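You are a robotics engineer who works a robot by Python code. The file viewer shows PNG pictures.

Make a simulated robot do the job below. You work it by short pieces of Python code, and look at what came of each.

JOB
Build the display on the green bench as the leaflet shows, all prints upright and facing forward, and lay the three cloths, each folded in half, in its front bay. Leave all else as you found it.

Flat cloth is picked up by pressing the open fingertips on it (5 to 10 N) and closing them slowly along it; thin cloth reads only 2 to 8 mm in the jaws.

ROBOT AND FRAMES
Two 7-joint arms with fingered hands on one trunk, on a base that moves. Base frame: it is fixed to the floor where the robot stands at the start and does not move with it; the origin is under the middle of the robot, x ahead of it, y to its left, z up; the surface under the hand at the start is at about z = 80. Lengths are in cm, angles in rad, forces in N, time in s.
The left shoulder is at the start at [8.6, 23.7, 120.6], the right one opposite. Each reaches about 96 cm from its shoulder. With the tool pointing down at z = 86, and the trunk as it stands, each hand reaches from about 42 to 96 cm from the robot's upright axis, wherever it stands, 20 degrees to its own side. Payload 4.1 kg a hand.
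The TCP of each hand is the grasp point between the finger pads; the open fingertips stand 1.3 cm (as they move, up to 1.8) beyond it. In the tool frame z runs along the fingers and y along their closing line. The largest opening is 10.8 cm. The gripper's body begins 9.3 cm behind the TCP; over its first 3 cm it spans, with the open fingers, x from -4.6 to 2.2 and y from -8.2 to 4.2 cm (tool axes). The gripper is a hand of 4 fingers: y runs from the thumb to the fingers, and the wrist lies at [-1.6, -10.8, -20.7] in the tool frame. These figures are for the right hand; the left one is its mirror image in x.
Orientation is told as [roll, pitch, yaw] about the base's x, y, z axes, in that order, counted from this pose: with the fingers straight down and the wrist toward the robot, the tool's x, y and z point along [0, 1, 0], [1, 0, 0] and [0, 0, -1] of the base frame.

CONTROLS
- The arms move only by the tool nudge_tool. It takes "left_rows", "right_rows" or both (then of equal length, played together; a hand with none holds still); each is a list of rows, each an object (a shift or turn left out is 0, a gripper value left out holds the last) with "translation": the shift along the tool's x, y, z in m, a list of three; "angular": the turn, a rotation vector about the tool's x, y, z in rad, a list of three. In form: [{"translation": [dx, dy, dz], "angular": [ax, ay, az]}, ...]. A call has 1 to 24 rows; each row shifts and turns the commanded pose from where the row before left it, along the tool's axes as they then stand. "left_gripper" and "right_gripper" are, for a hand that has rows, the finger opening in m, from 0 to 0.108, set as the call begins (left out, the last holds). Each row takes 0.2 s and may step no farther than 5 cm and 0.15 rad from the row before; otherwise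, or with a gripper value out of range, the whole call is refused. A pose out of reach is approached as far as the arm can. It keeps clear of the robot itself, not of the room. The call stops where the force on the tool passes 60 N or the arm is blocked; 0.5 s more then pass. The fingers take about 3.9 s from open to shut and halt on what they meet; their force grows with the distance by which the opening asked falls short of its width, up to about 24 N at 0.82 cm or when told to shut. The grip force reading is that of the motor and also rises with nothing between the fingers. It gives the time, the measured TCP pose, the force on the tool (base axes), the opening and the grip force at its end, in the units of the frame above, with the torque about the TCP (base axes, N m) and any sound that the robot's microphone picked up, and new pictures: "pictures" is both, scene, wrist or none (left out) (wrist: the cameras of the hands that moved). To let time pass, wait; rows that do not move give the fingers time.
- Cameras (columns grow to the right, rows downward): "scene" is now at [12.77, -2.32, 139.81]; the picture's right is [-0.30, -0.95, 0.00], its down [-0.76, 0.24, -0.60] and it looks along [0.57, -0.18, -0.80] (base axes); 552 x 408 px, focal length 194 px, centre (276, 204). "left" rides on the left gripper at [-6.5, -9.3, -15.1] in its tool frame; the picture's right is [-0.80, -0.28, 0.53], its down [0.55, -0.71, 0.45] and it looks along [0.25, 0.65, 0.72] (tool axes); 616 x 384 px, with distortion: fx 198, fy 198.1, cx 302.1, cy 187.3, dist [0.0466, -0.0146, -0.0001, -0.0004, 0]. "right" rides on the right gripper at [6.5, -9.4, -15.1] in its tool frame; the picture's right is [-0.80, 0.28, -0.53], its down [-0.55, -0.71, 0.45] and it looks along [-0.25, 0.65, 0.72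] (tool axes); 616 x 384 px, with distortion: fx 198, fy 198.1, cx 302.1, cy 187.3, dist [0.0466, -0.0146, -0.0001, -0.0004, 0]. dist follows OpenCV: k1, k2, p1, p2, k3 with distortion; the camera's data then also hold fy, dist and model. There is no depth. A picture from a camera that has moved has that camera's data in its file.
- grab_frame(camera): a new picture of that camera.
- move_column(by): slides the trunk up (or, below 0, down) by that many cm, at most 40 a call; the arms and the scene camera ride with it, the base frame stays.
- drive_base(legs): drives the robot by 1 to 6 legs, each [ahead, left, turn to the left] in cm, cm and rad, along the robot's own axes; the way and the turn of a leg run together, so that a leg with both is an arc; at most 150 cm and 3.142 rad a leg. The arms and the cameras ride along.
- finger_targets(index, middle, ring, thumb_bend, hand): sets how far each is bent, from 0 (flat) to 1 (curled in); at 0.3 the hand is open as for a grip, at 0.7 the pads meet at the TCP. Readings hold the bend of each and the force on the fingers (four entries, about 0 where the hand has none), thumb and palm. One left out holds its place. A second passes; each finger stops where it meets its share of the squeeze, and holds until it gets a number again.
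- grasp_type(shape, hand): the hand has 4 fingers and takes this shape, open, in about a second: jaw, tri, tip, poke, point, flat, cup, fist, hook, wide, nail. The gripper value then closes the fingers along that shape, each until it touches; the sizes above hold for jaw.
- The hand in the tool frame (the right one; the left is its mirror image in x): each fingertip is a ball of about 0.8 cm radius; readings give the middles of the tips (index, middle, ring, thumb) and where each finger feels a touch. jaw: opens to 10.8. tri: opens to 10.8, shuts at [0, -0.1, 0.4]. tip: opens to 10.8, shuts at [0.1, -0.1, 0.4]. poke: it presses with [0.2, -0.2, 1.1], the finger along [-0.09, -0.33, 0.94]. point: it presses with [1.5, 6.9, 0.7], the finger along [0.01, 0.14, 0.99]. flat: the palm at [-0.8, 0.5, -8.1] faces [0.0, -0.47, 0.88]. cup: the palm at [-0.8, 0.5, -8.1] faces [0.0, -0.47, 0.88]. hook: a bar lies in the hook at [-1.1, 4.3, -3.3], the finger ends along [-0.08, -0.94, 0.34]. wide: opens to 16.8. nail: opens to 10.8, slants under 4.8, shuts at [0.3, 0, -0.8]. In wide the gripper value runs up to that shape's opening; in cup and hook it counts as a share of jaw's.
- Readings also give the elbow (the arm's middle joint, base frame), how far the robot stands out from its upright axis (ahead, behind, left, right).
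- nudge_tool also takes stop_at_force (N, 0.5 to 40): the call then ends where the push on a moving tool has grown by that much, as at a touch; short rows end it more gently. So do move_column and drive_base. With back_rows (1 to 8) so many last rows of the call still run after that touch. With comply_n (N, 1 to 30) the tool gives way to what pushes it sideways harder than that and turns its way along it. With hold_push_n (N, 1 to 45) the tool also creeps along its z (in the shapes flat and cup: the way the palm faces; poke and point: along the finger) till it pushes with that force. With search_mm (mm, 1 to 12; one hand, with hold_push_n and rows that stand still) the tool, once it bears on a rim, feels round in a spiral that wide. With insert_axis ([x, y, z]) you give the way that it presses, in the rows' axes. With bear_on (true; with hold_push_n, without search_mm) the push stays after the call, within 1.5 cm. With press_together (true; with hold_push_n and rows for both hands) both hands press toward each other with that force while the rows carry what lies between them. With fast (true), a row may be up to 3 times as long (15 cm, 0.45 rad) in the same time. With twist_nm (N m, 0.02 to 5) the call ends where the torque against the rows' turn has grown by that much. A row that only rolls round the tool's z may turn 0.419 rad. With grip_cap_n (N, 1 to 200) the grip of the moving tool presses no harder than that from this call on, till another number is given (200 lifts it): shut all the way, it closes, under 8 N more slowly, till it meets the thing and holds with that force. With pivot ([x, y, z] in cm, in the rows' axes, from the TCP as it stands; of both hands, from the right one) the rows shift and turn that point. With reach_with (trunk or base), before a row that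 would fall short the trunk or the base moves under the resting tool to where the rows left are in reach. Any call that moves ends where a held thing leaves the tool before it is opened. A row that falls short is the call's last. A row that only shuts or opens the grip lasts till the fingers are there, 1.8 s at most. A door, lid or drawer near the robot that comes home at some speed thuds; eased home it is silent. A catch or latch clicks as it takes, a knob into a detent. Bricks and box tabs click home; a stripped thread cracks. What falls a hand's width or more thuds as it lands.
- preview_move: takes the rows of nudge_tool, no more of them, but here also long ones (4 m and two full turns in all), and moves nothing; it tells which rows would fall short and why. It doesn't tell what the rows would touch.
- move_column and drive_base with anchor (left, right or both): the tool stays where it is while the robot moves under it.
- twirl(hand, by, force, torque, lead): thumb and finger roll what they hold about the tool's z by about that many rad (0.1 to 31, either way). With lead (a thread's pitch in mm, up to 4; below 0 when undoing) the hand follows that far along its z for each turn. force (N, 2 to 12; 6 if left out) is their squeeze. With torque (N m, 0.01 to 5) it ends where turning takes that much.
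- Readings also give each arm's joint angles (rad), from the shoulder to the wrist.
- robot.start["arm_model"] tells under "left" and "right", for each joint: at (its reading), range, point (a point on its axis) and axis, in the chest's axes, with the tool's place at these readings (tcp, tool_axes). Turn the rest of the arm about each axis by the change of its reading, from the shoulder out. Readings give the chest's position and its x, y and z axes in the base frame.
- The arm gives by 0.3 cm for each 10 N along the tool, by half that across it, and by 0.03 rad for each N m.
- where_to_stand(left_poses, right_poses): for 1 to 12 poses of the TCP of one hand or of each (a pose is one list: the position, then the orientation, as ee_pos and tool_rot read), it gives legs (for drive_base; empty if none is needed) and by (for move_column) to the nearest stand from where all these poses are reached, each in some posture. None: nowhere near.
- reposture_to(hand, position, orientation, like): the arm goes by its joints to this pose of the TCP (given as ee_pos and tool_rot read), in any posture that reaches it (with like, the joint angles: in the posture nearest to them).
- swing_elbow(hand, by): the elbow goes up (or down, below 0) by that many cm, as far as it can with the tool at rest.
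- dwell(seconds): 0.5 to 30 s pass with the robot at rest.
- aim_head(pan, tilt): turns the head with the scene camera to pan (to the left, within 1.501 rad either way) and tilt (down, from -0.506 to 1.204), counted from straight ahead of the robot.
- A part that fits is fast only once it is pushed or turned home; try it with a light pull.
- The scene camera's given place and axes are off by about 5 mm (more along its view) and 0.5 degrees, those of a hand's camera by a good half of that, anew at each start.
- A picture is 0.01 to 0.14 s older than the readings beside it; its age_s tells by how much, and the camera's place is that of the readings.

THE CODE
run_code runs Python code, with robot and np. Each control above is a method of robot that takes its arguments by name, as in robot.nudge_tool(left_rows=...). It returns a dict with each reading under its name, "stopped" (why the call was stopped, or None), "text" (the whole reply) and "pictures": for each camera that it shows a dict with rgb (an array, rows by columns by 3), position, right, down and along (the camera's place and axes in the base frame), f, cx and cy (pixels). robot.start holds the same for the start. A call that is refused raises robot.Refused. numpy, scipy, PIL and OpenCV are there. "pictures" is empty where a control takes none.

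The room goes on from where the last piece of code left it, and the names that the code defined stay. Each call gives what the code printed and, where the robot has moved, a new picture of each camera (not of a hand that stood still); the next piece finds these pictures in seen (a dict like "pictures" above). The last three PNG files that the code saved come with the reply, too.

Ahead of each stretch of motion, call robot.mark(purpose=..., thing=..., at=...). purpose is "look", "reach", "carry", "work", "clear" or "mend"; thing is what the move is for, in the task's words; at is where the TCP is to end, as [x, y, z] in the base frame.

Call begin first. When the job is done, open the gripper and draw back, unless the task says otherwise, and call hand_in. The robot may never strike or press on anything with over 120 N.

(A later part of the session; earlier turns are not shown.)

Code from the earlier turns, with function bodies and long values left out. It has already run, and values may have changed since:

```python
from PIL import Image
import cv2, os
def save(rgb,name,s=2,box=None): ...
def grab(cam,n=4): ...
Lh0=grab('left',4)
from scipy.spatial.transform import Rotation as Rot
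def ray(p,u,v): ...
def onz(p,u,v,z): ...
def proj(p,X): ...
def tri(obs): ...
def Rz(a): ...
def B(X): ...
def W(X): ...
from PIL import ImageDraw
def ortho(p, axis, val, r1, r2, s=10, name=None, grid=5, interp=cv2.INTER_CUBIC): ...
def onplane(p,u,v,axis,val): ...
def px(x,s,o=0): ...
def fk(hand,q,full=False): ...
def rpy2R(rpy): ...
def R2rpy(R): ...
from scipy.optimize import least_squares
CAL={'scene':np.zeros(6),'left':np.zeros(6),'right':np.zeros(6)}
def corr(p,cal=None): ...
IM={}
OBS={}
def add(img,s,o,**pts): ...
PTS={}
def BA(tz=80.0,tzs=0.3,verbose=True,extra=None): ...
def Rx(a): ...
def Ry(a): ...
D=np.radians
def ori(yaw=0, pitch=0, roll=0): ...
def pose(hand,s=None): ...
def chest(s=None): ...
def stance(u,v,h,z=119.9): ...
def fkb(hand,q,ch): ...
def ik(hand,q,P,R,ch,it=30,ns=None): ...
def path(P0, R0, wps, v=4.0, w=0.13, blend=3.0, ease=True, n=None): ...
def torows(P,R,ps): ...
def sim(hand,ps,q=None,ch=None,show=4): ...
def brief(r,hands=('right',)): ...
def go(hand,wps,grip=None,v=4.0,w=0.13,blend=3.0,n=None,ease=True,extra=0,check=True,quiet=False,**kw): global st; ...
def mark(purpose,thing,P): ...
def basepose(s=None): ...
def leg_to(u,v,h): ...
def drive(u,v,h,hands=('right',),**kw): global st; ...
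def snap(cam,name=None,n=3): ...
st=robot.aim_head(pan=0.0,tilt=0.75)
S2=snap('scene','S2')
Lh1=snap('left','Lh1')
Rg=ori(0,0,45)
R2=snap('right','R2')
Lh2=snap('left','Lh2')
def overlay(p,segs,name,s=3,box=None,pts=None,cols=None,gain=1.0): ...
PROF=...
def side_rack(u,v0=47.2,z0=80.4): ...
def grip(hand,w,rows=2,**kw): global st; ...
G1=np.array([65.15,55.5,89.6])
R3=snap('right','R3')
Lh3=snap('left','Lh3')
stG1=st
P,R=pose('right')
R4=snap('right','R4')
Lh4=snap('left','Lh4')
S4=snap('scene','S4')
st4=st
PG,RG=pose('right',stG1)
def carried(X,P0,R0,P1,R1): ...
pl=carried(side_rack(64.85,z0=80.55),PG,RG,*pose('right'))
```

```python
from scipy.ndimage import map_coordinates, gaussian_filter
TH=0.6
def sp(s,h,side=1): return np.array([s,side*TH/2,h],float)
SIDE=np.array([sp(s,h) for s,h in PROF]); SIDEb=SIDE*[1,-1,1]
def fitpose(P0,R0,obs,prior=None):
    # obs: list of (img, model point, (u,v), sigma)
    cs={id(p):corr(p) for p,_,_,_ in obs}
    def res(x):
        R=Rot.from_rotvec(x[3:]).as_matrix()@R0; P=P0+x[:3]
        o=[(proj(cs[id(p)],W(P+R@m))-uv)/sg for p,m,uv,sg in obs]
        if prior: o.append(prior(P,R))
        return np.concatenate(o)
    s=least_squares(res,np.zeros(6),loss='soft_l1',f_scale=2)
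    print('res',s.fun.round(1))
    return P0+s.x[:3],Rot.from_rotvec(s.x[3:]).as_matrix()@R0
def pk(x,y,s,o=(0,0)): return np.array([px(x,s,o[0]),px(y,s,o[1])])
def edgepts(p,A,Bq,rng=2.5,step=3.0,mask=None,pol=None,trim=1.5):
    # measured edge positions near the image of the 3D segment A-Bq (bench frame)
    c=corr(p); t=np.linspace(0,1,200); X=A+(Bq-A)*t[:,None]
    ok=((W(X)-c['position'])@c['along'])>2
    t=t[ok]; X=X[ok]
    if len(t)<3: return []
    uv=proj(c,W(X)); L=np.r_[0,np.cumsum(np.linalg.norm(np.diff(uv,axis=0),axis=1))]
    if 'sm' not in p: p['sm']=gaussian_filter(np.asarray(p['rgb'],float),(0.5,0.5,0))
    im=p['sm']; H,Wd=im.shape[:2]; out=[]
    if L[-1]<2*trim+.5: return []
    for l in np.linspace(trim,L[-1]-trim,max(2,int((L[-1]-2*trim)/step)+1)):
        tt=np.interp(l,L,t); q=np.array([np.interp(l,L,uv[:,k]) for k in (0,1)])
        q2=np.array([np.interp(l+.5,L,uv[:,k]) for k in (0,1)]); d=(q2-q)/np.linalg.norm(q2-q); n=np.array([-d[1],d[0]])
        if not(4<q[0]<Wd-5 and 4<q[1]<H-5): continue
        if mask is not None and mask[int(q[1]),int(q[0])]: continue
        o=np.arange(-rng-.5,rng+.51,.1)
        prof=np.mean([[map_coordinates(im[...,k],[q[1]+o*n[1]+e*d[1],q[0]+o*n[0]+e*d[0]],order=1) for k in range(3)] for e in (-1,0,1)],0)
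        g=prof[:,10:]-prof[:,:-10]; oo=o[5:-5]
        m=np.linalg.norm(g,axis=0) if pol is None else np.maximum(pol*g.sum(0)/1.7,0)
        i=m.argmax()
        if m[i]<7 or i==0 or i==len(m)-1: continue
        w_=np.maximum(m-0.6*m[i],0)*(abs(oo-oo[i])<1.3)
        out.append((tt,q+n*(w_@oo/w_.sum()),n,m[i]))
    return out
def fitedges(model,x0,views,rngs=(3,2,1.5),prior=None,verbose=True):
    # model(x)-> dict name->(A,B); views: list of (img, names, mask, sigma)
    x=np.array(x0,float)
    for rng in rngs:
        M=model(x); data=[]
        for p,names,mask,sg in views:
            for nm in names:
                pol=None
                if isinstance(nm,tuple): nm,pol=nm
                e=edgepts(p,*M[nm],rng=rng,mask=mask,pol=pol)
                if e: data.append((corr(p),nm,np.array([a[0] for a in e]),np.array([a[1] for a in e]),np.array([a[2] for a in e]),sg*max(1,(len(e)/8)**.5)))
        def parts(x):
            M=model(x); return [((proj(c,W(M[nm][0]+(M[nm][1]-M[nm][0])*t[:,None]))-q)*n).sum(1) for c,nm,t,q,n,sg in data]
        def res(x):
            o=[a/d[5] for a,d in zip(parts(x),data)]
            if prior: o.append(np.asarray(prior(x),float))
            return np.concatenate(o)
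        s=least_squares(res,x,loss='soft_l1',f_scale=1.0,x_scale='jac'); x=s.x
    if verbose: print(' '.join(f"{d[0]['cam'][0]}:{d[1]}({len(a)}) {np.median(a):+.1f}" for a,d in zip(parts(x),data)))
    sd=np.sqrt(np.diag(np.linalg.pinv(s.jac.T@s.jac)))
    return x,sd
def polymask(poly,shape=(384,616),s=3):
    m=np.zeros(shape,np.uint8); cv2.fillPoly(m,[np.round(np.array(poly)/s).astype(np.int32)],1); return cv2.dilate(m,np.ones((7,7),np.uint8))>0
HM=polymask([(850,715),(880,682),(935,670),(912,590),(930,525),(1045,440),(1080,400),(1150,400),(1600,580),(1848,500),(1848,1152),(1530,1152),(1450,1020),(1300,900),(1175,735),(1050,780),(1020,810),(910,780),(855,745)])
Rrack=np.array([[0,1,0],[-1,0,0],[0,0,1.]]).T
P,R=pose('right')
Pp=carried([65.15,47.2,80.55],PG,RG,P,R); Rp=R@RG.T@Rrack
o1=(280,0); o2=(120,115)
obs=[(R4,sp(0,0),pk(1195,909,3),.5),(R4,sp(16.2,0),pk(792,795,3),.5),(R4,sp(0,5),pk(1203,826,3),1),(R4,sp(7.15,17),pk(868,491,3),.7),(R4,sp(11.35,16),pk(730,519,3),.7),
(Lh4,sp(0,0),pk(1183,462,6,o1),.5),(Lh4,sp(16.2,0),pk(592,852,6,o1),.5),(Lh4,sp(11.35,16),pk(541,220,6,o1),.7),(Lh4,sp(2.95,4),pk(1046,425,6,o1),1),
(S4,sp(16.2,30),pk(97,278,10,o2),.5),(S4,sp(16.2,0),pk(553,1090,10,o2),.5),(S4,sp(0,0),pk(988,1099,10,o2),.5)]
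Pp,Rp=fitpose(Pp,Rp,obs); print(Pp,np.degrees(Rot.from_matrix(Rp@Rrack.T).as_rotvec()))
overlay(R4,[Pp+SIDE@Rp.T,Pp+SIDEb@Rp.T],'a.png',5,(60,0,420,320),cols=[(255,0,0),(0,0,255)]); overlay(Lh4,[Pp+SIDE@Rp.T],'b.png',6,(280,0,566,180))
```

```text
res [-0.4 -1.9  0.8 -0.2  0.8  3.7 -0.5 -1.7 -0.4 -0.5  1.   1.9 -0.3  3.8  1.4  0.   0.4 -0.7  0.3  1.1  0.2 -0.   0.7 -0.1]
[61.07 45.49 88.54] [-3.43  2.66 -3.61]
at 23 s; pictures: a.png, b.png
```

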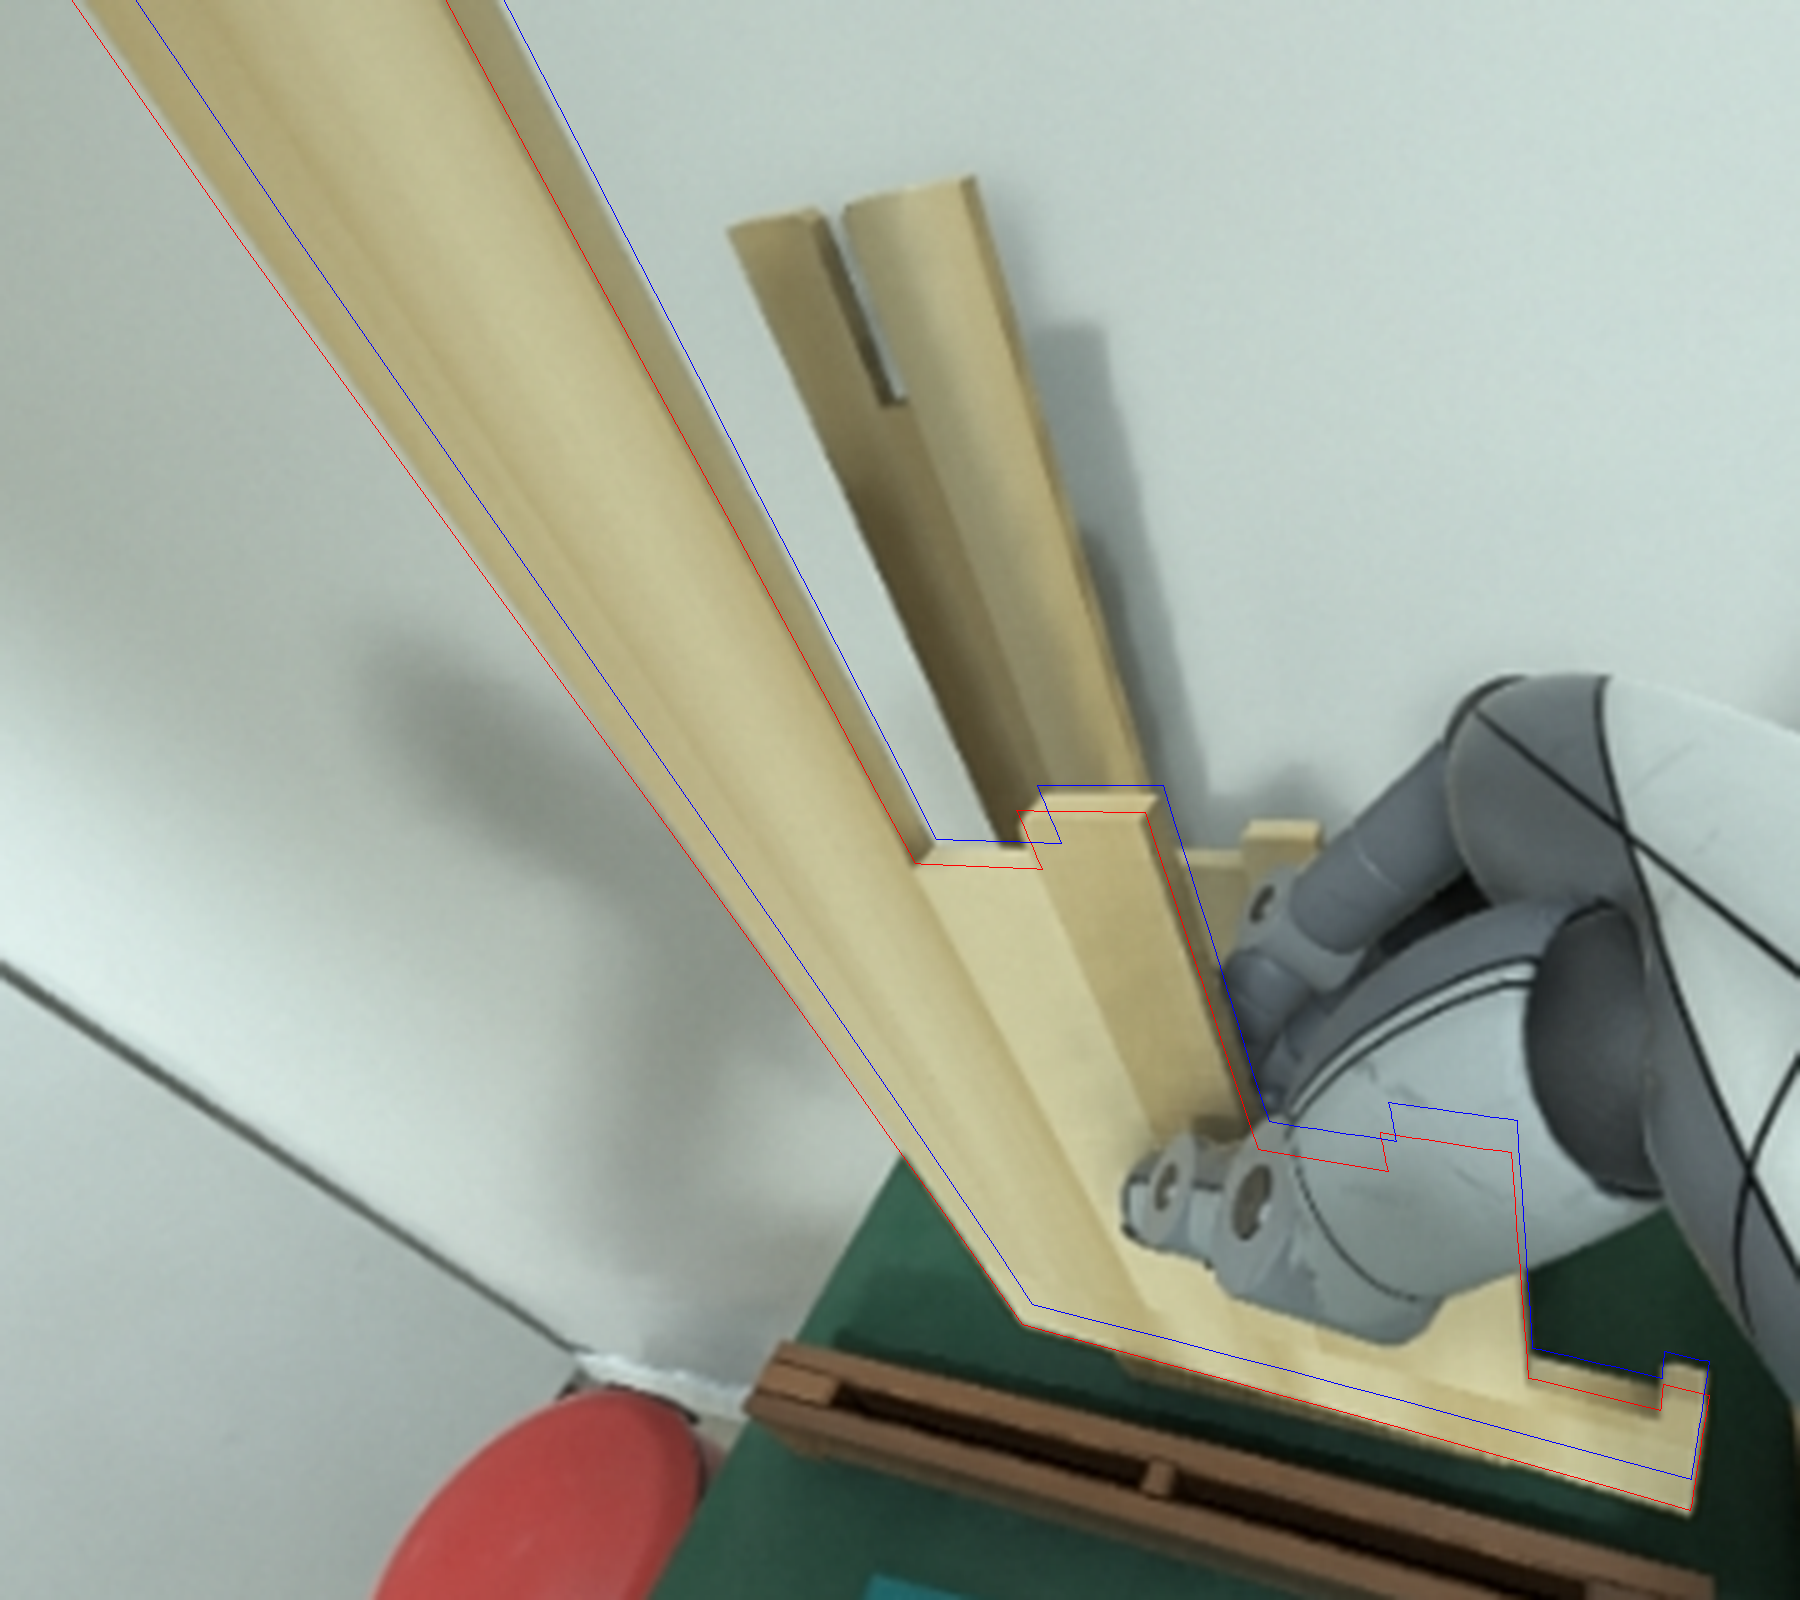

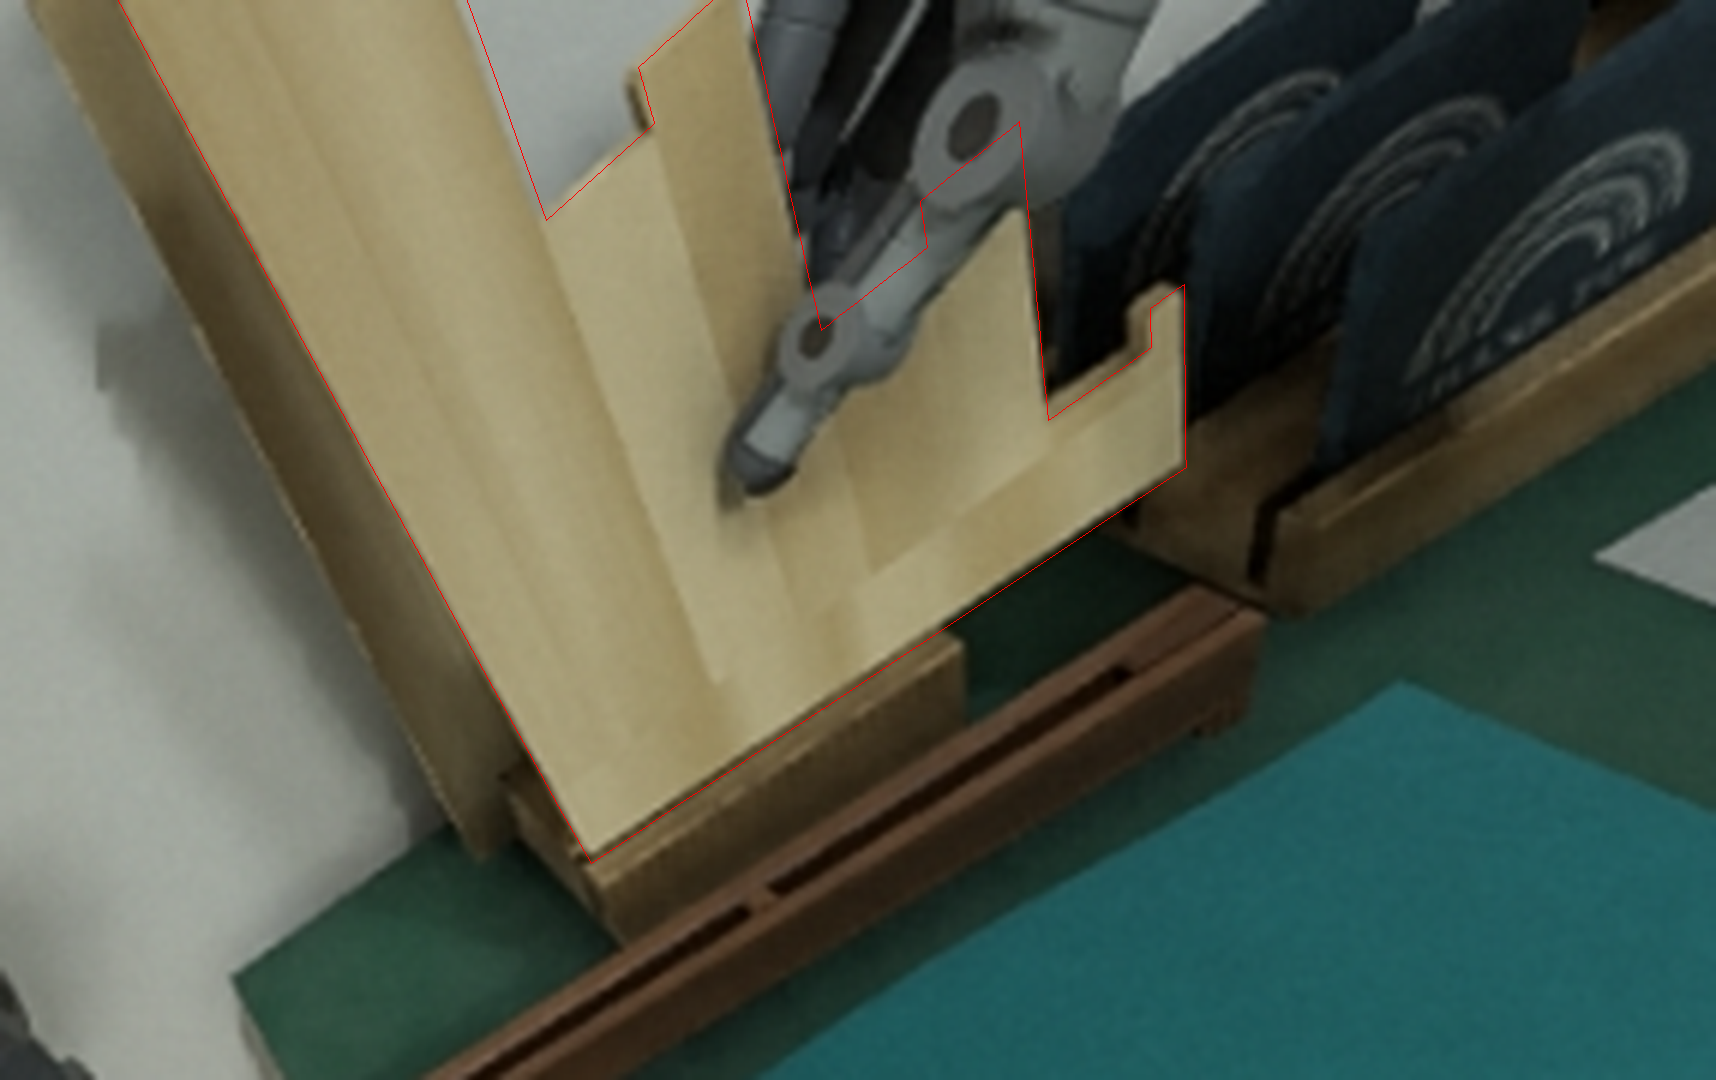

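```python
def prof_of(sh):
    L,t,a0,a1,pit,h1,dh,lip,H,sc,sw,sd=sh
    pr=[(0,0)]; s0=0
    for i in range(3):
        b=a1+i*pit; h=h1+i*dh
        pr+=[(s0,h+lip),(a0+i*pit,h+lip),(a0+i*pit,h),(b,h)]; s0=b
    pr+=[(s0,H),(sc-sw/2,H),(sc-sw/2,H-sd),(sc+sw/2,H-sd),(sc+sw/2,H),(L,H),(L,0),(0,0)]
    return np.array(pr)
EN=['r0','l0','n0','s0','r1','l1','n1','s1','r2','l2','n2','s2','r3','t0','k0','kb','k1','t1','back','bot']
def side_edges(sh,P,R,pre=''):
    pr=prof_of(sh); M={}
    for sd,suf in ((1,''),(-1,'_')):
        X=P+np.c_[pr[:,0],np.full(len(pr),sd*sh[1]/2),pr[:,1]]@R.T
        for i,nm in enumerate(EN): M[pre+nm+suf]=(X[i],X[i+1])
    return M
def jointfit(model,x0,views,prior,rngs=(2.5,1.6),usepts=True):
    # x = [18 calibration] + model params; the point observations stay in as ties
    cams=list(CAL); names=[k for k in OBS if len(OBS[k])>=2] if usepts else []
    n0=len(x0); x=np.r_[np.concatenate([CAL[c] for c in cams]),x0,79.93,np.concatenate([W(PTS[k]) for k in names])]
    for rng in rngs:
        for i,c in enumerate(cams): CAL[c]=x[6*i:6*i+6].copy()
        M=model(x[18:18+n0]); data=[]
        for p,nms,mask,sg in views:
            for nm in nms:
                pol=None
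                if isinstance(nm,tuple): nm,pol=nm
                e=edgepts(p,*M[nm],rng=rng,mask=mask,pol=pol)
                if e: data.append((p,nm,np.array([a[0] for a in e]),np.array([a[1] for a in e]),np.array([a[2] for a in e]),sg*max(1,(len(e)/6)**.5)))
        ps={id(d[0]):d[0] for d in data}
        byimg={}
        for j,k in enumerate(names):
            for i,uv in OBS[k].items(): byimg.setdefault(i,[]).append((j,uv))
        def parts(x,cal):
            M=model(x[18:18+n0]); cs={i:corr(p,cal) for i,p in ps.items()}
            return [((proj(cs[id(p)],W(M[nm][0]+(M[nm][1]-M[nm][0])*t[:,None]))-q)*n).sum(1) for p,nm,t,q,n,sg in data]
        def res(x):
            cal={c:x[6*i:6*i+6] for i,c in enumerate(cams)}; z=x[18+n0]; X=x[19+n0:].reshape(-1,3)
            o=[a/d[5] for a,d in zip(parts(x,cal),data)]
            for i,l in byimg.items(): o.append(((proj(corr(IM[i],cal),X[[j for j,_ in l]])-np.array([uv for _,uv in l]))/0.6).ravel())
            o.append([(X[j,2]-z)/.03 if k.startswith('t_') else (X[j,2]-z-.15)/.08 for j,k in enumerate(names) if k[:2] in('t_','c_')])
            for c in cams:
                s=1 if c=='scene' else .6; o.append(np.r_[cal[c][:3]/(0.5*s),cal[c][3:]/(0.009*s)])
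            o.append(np.asarray(prior(x[18:18+n0]),float))
            return np.concatenate(o)
        s=least_squares(res,x,loss='soft_l1',f_scale=1.0,x_scale='jac',max_nfev=25); x=s.x
    for i,c in enumerate(cams): CAL[c]=x[6*i:6*i+6].copy(); print(c,CAL[c][:3],np.degrees(CAL[c][3:]))
    for j,k in enumerate(names): PTS[k]=B(x[19+n0+3*j:22+n0+3*j])
    nmof={id(p):k for k,p in IM.items()}
    print('table',x[18+n0]); print(' '.join(f"{nmof.get(id(d[0]))}:{d[1]}({len(a)}){np.median(a):+.1f}" for a,d in zip(parts(x,CAL),data)))
    sd=np.sqrt(np.diag(np.linalg.pinv(s.jac.T@s.jac))); print('cal sd',sd[:18].round(3))
    return x[18:18+n0],sd[18:18+n0]
SH0=np.array([16.2,.55,.7,2.95,4.2,4,6,1,30,14.1,.75,3])
def RV(v,R0): return Rot.from_rotvec(v).as_matrix()@R0
Pp0,Rp0=Pp.copy(),Rp.copy()
def mdl(x):
    sh=x[:12]; M={}
    M.update(side_edges(sh,x[12:15],RV(x[15:18],Rrack),'A')); M.update(side_edges(sh,x[18:21],RV(x[21:24],Rrack),'B')); M.update(side_edges(sh,x[24:27],RV(x[27:30],Rp0),'H'))
    return M
x0=np.r_[SH0,65.13,47.2,80.6,0,0,0,71.18,47.15,80.6,0,0,0,Pp0,0,0,0]
def pre(p,l): return [p+a for a in l.split()]
HM2=polymask([(840,750),(880,720),(930,700),(860,640),(930,495),(1045,440),(1080,400),(1150,400),(1600,580),(1848,500),(1848,1152),(1530,1152),(1450,1020),(1300,900),(1175,735),(1060,800),(1030,845),(910,815),(850,790)])
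views=[(R2,pre('A','back r3 r3_ t0_ t1_ s2_ l2_ r2 r2_ s0_ r0')+pre('B','back r3 r3_ t0_ t1_ s2_ l2_ r2_'),HM2,.3),
(R3,pre('B','back r3_ s2_ l2_ r2_'),HM,.3),
(R4,pre('H','back r3 r3_ s2_ l2_ r2 r1 s0_ l0_ r0 bot')+pre('B','t0_ t1_ r3_'),HM,.3),
(Lh1,pre('A','r2 l2_ l1_ r1 r0 s0_')+pre('B','l2_ r2'),None,.35),
(Lh4,pre('H','back r3 s2_ r1 s0_ r0 bot'),None,.35),
(Lh0,pre('B','r3_ t0_ t1_ s2_ l2_ r2_ l1_ r1_ r0_')+pre('A','t1_ l1_'),None,.35),
(S2,pre('A','back t0_ t1_')+pre('B','t0_ t1_ r3_'),None,.5),(S4,pre('H','back bot t0_ t1_'),None,.5)]
import time; t0=time.time()
x,sd=jointfit(mdl,x0,views,lambda x:np.r_[(x[:12]-SH0)/.15,x[15]/.003,x[21]/.003,(x[14]-x[20])/.03,x[16]/.02,x[22]/.02,x[17]/.01,x[23]/.01])
print(time.time()-t0); print('shape',x[:12],sd[:12]); 
for o in (12,18,24): print(x[o:o+3],np.degrees(x[o+3:o+6]),sd[o:o+3],np.degrees(sd[o+3:o+6]))
SH=x[:12]; Pp=x[24:27]; Rp=RV(x[27:30],Rp0); PB2=x[18:21]; RB2=RV(x[21:24],Rrack)
def side_lines(P,R):
    pr=prof_of(SH); return [P+np.c_[pr[:,0],np.full(len(pr),sd*SH[1]/2),pr[:,1]]@R.T for sd in (1,-1)]
overlay(R4,side_lines(Pp,Rp)+side_lines(PB2,RB2),'a.png',5,(60,0,420,320),cols=[(255,0,0),(0,0,255)]*2)
```

```text
scene [0.25 0.33 0.57] [-0.13 -0.4  -0.48]
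left [ 0.29  0.04 -0.48] [0.41 0.19 0.07]
right [-0.07 -0.03  0.12] [ 0.06  0.17 -0.13]
table 80.01373912115814
R2:Aback(95)-0.0 R2:Ar3(68)+0.1 R2:Ar3_(66)+0.0 R2:At0_(8)+0.1 R2:At1_(4)+0.0 R2:As2_(5)-0.1 R2:Al2_(4)-0.0 R2:Ar2(14)+0.0 R2:Ar2_(11)-0.0 R2:Ar0(4)-0.2 R2:Bback(68)+0.2 R2:Br3(54)-0.1 R2:Br3_(53)-0.1 R2:Bt0_(7)-0.6 R2:Bt1_(3)-0.6 R2:Bs2_(4)-0.2 R2:Bl2_(4)-0.1 R2:Br2_(11)+0.1 R3:Bback(63)-0.1 R3:Br3_(43)+0.0 R3:Bs2_(6)+0.2 R3:Bl2_(6)-0.1 R3:Br2_(10)+0.2 R4:Hback(106)+0.1 R4:Hr3(64)+0.0 R4:Hr3_(62)+0.0 R4:Hs2_(7)+0.1 R4:Hl2_(8)-0.0 R4:Hr2(20)+0.1 R4:Hr1(5)-0.1 R4:Hs0_(8)-0.0 R4:Hl0_(3)-0.2 R4:Hr0(7)+0.0 R4:Hbot(46)-0.2 R4:Bt0_(8)+0.3 R4:Bt1_(5)+0.3 R4:Br3_(41)-0.1 Lh1:Ar2(8)+0.1 Lh1:Al2_(4)-0.1 Lh1:Al1_(4)+0.2 Lh1:Ar1(10)-0.0 Lh1:Ar0(6)-0.0 Lh1:As0_(3)+0.2 Lh1:Bl2_(4)+0.7 Lh1:Br2(8)-0.3 Lh4:Hback(53)-0.1 Lh4:Hr3(12)-0.2 Lh4:Hs2_(5)-0.1 Lh4:Hr1(13)+0.1 Lh4:Hs0_(5)-0.1 Lh4:Hr0(9)-0.1 Lh4:Hbot(39)+0.3 Lh0:Br3_(20)+0.8 Lh0:Bt0_(3)+0.6 Lh0:Bt1_(2)+0.3 Lh0:Bs2_(3)-0.4 Lh0:Br2_(8)-0.1 Lh0:Bl1_(1)-0.2 Lh0:Br1_(6)-0.2 Lh0:Br0_(4)+0.4 Lh0:At1_(2)-0.2 Lh0:Al1_(3)+0.1 S2:Aback(24)+0.1 S2:At0_(2)-0.2 S2:At1_(2)+0.1 S2:Bt0_(2)-0.2 S2:Bt1_(2)+0.3 S2:Br3_(12)+0.8 S4:Hback(30)+0.1 S4:Hbot(14)-0.0 S4:Ht0_(2)+0.6 S4:Ht1_(2)+0.3
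cal sd [0.12 0.14 0.09 0.   0.   0.   0.11 0.13 0.12 0.   0.   0.   0.09 0.09 0.11 0.   0.   0.  ]
12.716028690338135
shape [16.09  0.6   0.7   2.93  4.23  3.76  5.94  0.99 29.79 14.1   0.75  3.  ] [0.04 0.01 0.15 0.02 0.01 0.04 0.02 0.01 0.05 0.15 0.15 0.15]
[65.06 47.02 80.86] [-0.08 -0.18  0.29] [0.07 0.09 0.1 ] [0.09 0.11 0.14]
[71.07 47.1  80.84] [-0.03 -0.18  0.16] [0.09 0.09 0.11] [0.1  0.16 0.2 ]
[60.86 45.48 88.94] [-0.26  0.04 -0.43] [0.08 0.09 0.11] [0.09 0.12 0.13]
at 23 s; pictures: a.png
```

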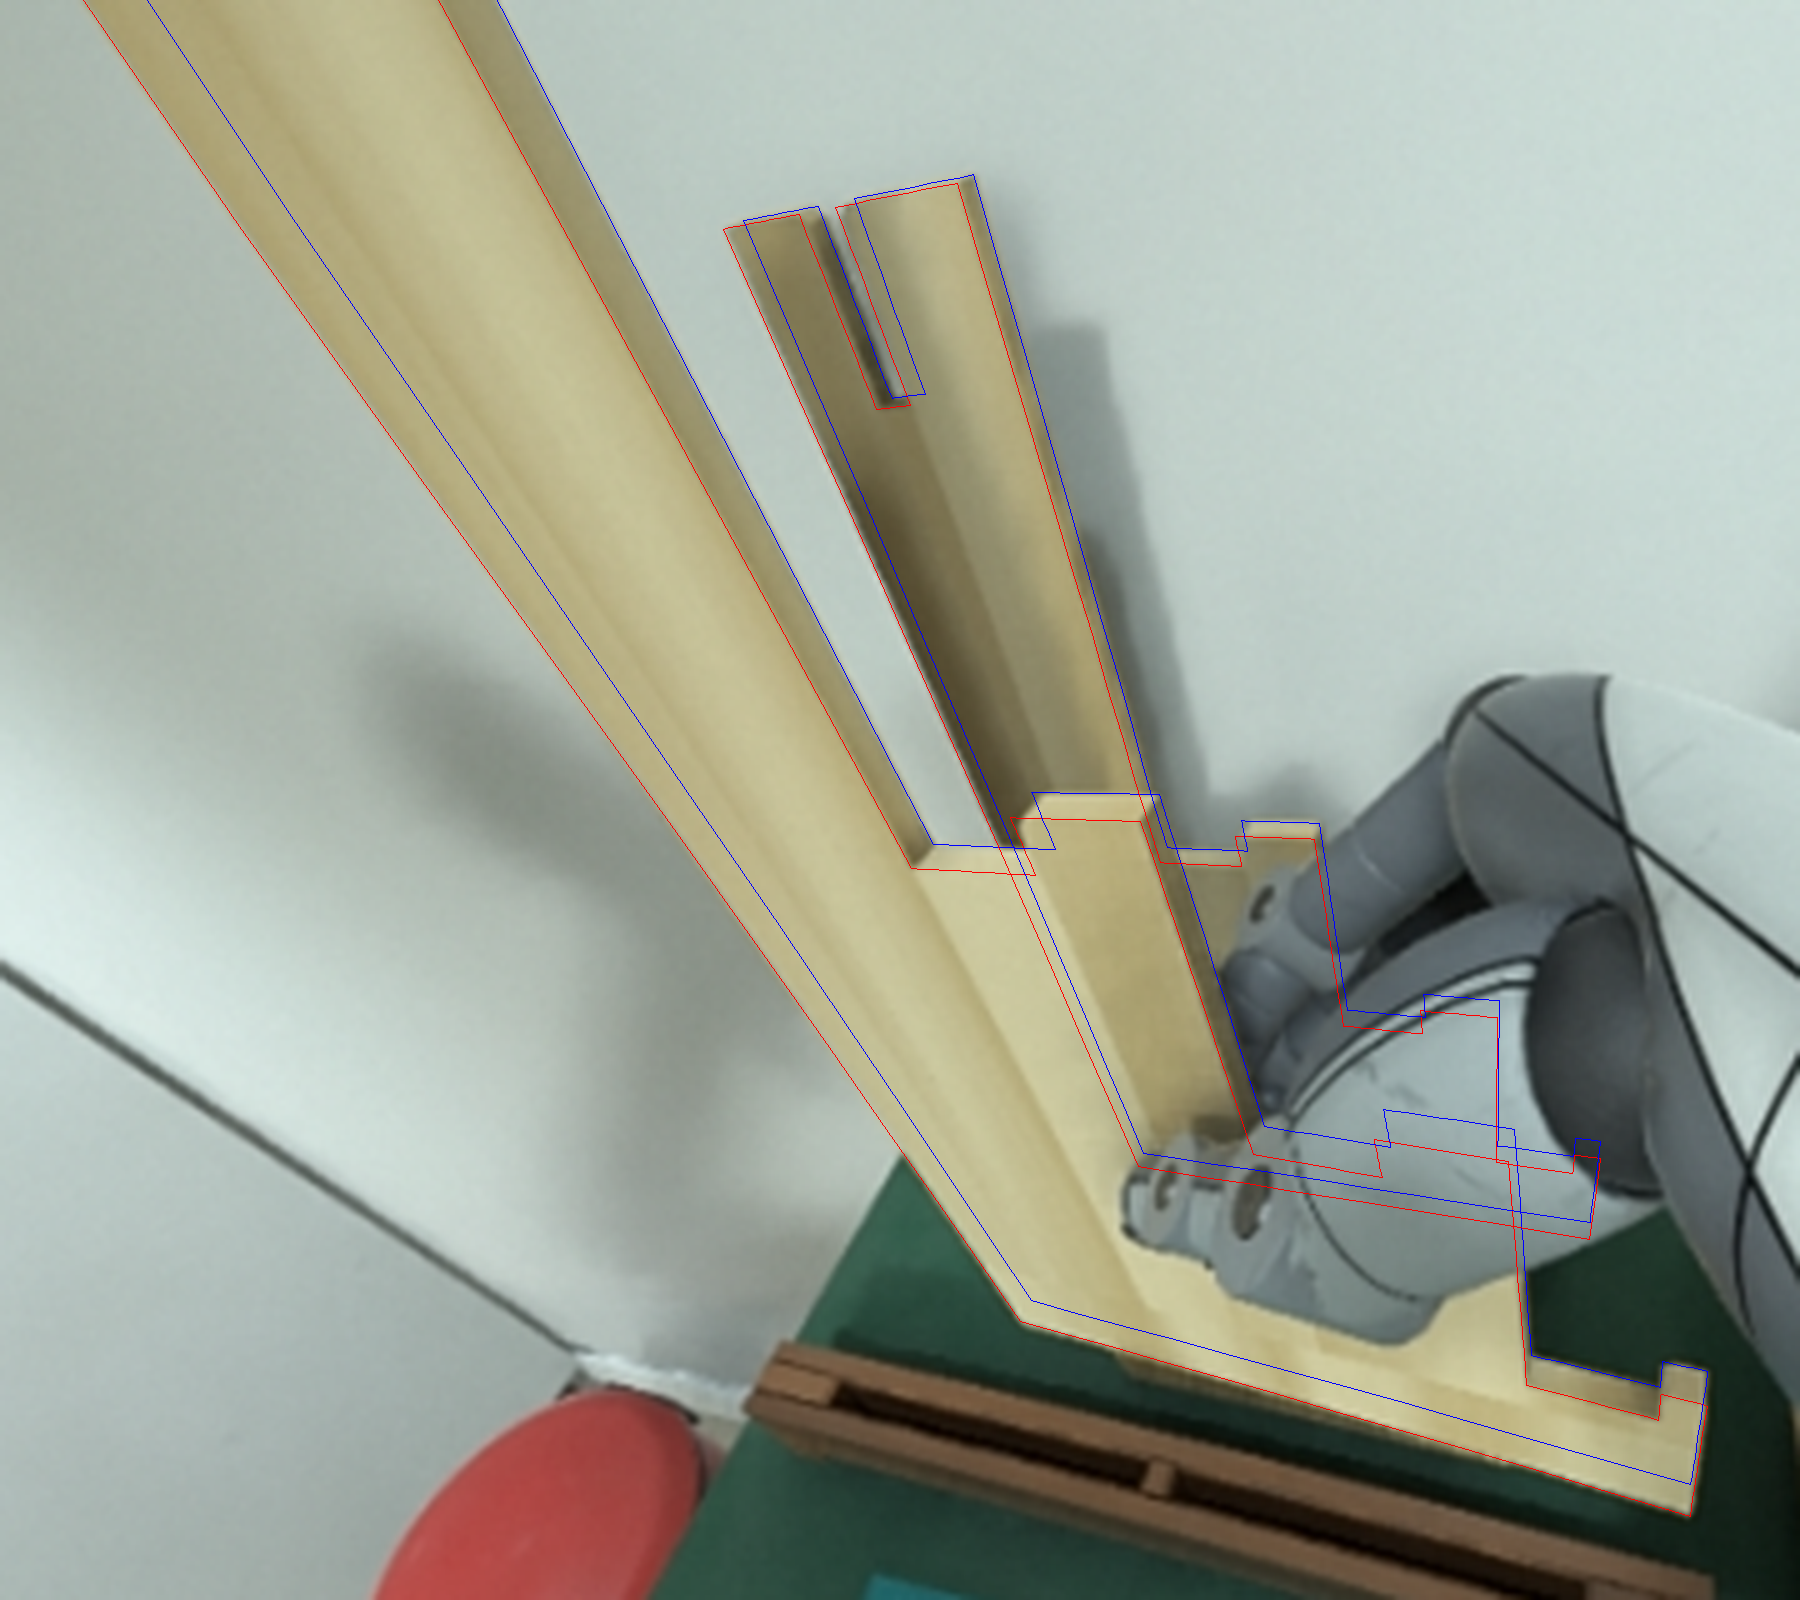

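```python
def inhand(Pp,Rp,hand='right',s=None):
    P,R=pose(hand,s); return R.T@(Pp-P),R.T@Rp
def hand_for(Pp,Rp,ih):
    R=Rp@ih[1].T; return Pp-R@ih[0],R
def held(ih,hand='right',s=None):
    P,R=pose(hand,s); return P+R@ih[0],R@ih[1]
ih=inhand(Pp,Rp,s=st4); print(ih[0],np.degrees(Rot.from_matrix(ih[1]@(RG.T@Rrack).T).as_rotvec()))
YD=D(-4.3); RD=Rz(YD)
Pt,Rt=hand_for(np.array([51.2,-50.6,86.0]),RD,ih); print(Pt)
Rl=Rz(D(94.3))@Rt
wps=[((58,42,100.5),Rl),((58,3,100.5),Rz(D(-8))@Rl),((58,-22,100.5),Rz(D(-45))@Rl),(Pt+[-.5,5,3],Rz(D(3))@Rt),(Pt,Rt)]
ps=path(*pose('right'),wps,v=4.8,w=.14,blend=5); print(len(ps)); sim('right',ps,show=3);
print(robot.preview_move(right_rows=torows(*pose('right'),ps[1::2]))['text'])
```

```text
[-12.15  -1.29  -0.6 ] [-0.97 -3.68  4.93]
[ 59.65 -51.51  94.8 ]
26
2 P [59.3 45.8 99.5] q [ 1.18  0.43 -1.04  1.77 -2.54  0.99 -1.3 ] elb [ 47.  -4. 110.] wr [ 49.  29. 112.] err 0.0 0.00
5 P [ 58.   32.3 100.5] q [ 1.07  0.78 -0.99  2.04 -2.44  0.9  -1.33] elb [ 43. -18. 111.] wr [ 47.  15. 112.] err 0.0 0.00
8 P [ 58.   18.5 100.5] q [ 0.96  1.16 -0.97  2.12 -2.27  0.64 -1.44] elb [ 34. -29. 116.] wr [ 46.   2. 112.] err 0.0 0.00
11 P [ 58.    4.6 100.5] q [ 0.98  1.53 -1.21  2.04 -1.83  0.22 -1.85] elb [ 25. -34. 124.] wr [ 45. -11. 112.] err 0.0 0.00
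14 P [ 58.   -9.2 100.5] q [ 0.71  1.77 -1.02  2.04 -2.11  0.16 -1.44] elb [ 16. -36. 128.] wr [ 41. -20. 112.] err 0.0 0.00
17 P [ 58.1 -22.9 100.3] q [ 0.34  1.91 -0.7   2.03 -2.69  0.3  -0.65] elb [ 12. -35. 132.] wr [ 38. -27. 112.] err 0.0 0.00
20 P [ 58.6 -35.2  99. ] q [ 0.3   1.9  -0.72  1.91 -2.73  0.53 -0.44] elb [ 12. -35. 131.] wr [ 39. -32. 111.] err 0.0 0.00
23 P [ 59.3 -47.4  96.9] q [ 0.33  1.78 -0.73  1.64 -2.61  0.69 -0.49] elb [ 14. -36. 127.] wr [ 42. -37. 109.] err 0.0 0.00
25 P [ 59.7 -51.5  94.8] q [ 0.34  1.71 -0.75  1.5  -2.6   0.66 -0.53] elb [ 15. -37. 125.] wr [ 43. -40. 107.] err 0.0 0.00
every row is in reach
right fingertips at the last pose, as now bent (base frame): [[38.5, -70.0, 95.0], [37.3, -69.5, 93.7], [36.1, -69.0, 92.8], [38.6, -68.4, 94.5]]
at 23 s; pictures: scene
```

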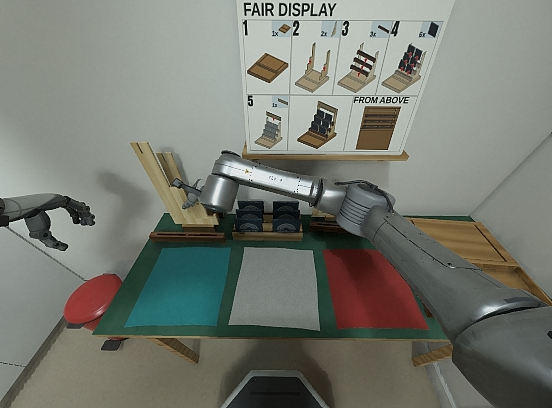

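```python
mark('carry','first stepped side',Pt-[0,0,5.5])
wps=[((58,42,100.5),Rl),((58,3,100.5),Rz(D(-8))@Rl),((58,-20,100.5),Rz(D(-45))@Rl),((59.3,-43,98),Rt)]
go('right',wps,v=4.8,w=.14,blend=5,n=24)
R5=snap('right','R5'); st5=st
st=robot.aim_head(pan=-0.75,tilt=0.7); S5=snap('scene','S5')
def slot_lines(o,yaw,L=16.3,w=.8,gap=23.5):
    R=Rz(yaw); return [o+np.array([(0,y-w/2,0),(L,y-w/2,0),(L,y+w/2,0),(0,y+w/2,0),(0,y-w/2,0)])@R.T for y in (0,gap)]
sl=slot_lines(np.array([51.2,-50.6,83.0]),YD)
overlay(R5,side_lines(*held(ih))[:1]+sl,'a.png',3); overlay(S5,side_lines(*held(ih))[:1]+sl,'b.png',6,(170,80,420,300))
```

```text
t 29.3 stopped: None | base [10.88, 22.6, -0.35]
right P [ 59.42 -42.95  97.92] z_t [ 0.75 -0.04 -0.66] y_t [-0.01 -1.    0.05] F [-1.  -1.1  0.5] M [0.49 0.23 0.17] w 0.11 gf 24.2
   q [0.365, 1.782, -0.693, 1.808, -2.62, 0.922, -0.428] elb [ 14. -37. 127.] ff [13.6, 4.8, 1.5, 0.0, 19.9, 0.1]
  > right_touch: [[0.7, 0.23, 0.39], [-0.92, 0.08, 0.23], [-2.61, -0.06, -0.18], [-0.01, -0.44, 0.28]]
  > right joints allow a turn about the tool's z of: [6.283, -0.175]
at 31 s; pictures: scene, right, a.png, b.png
```

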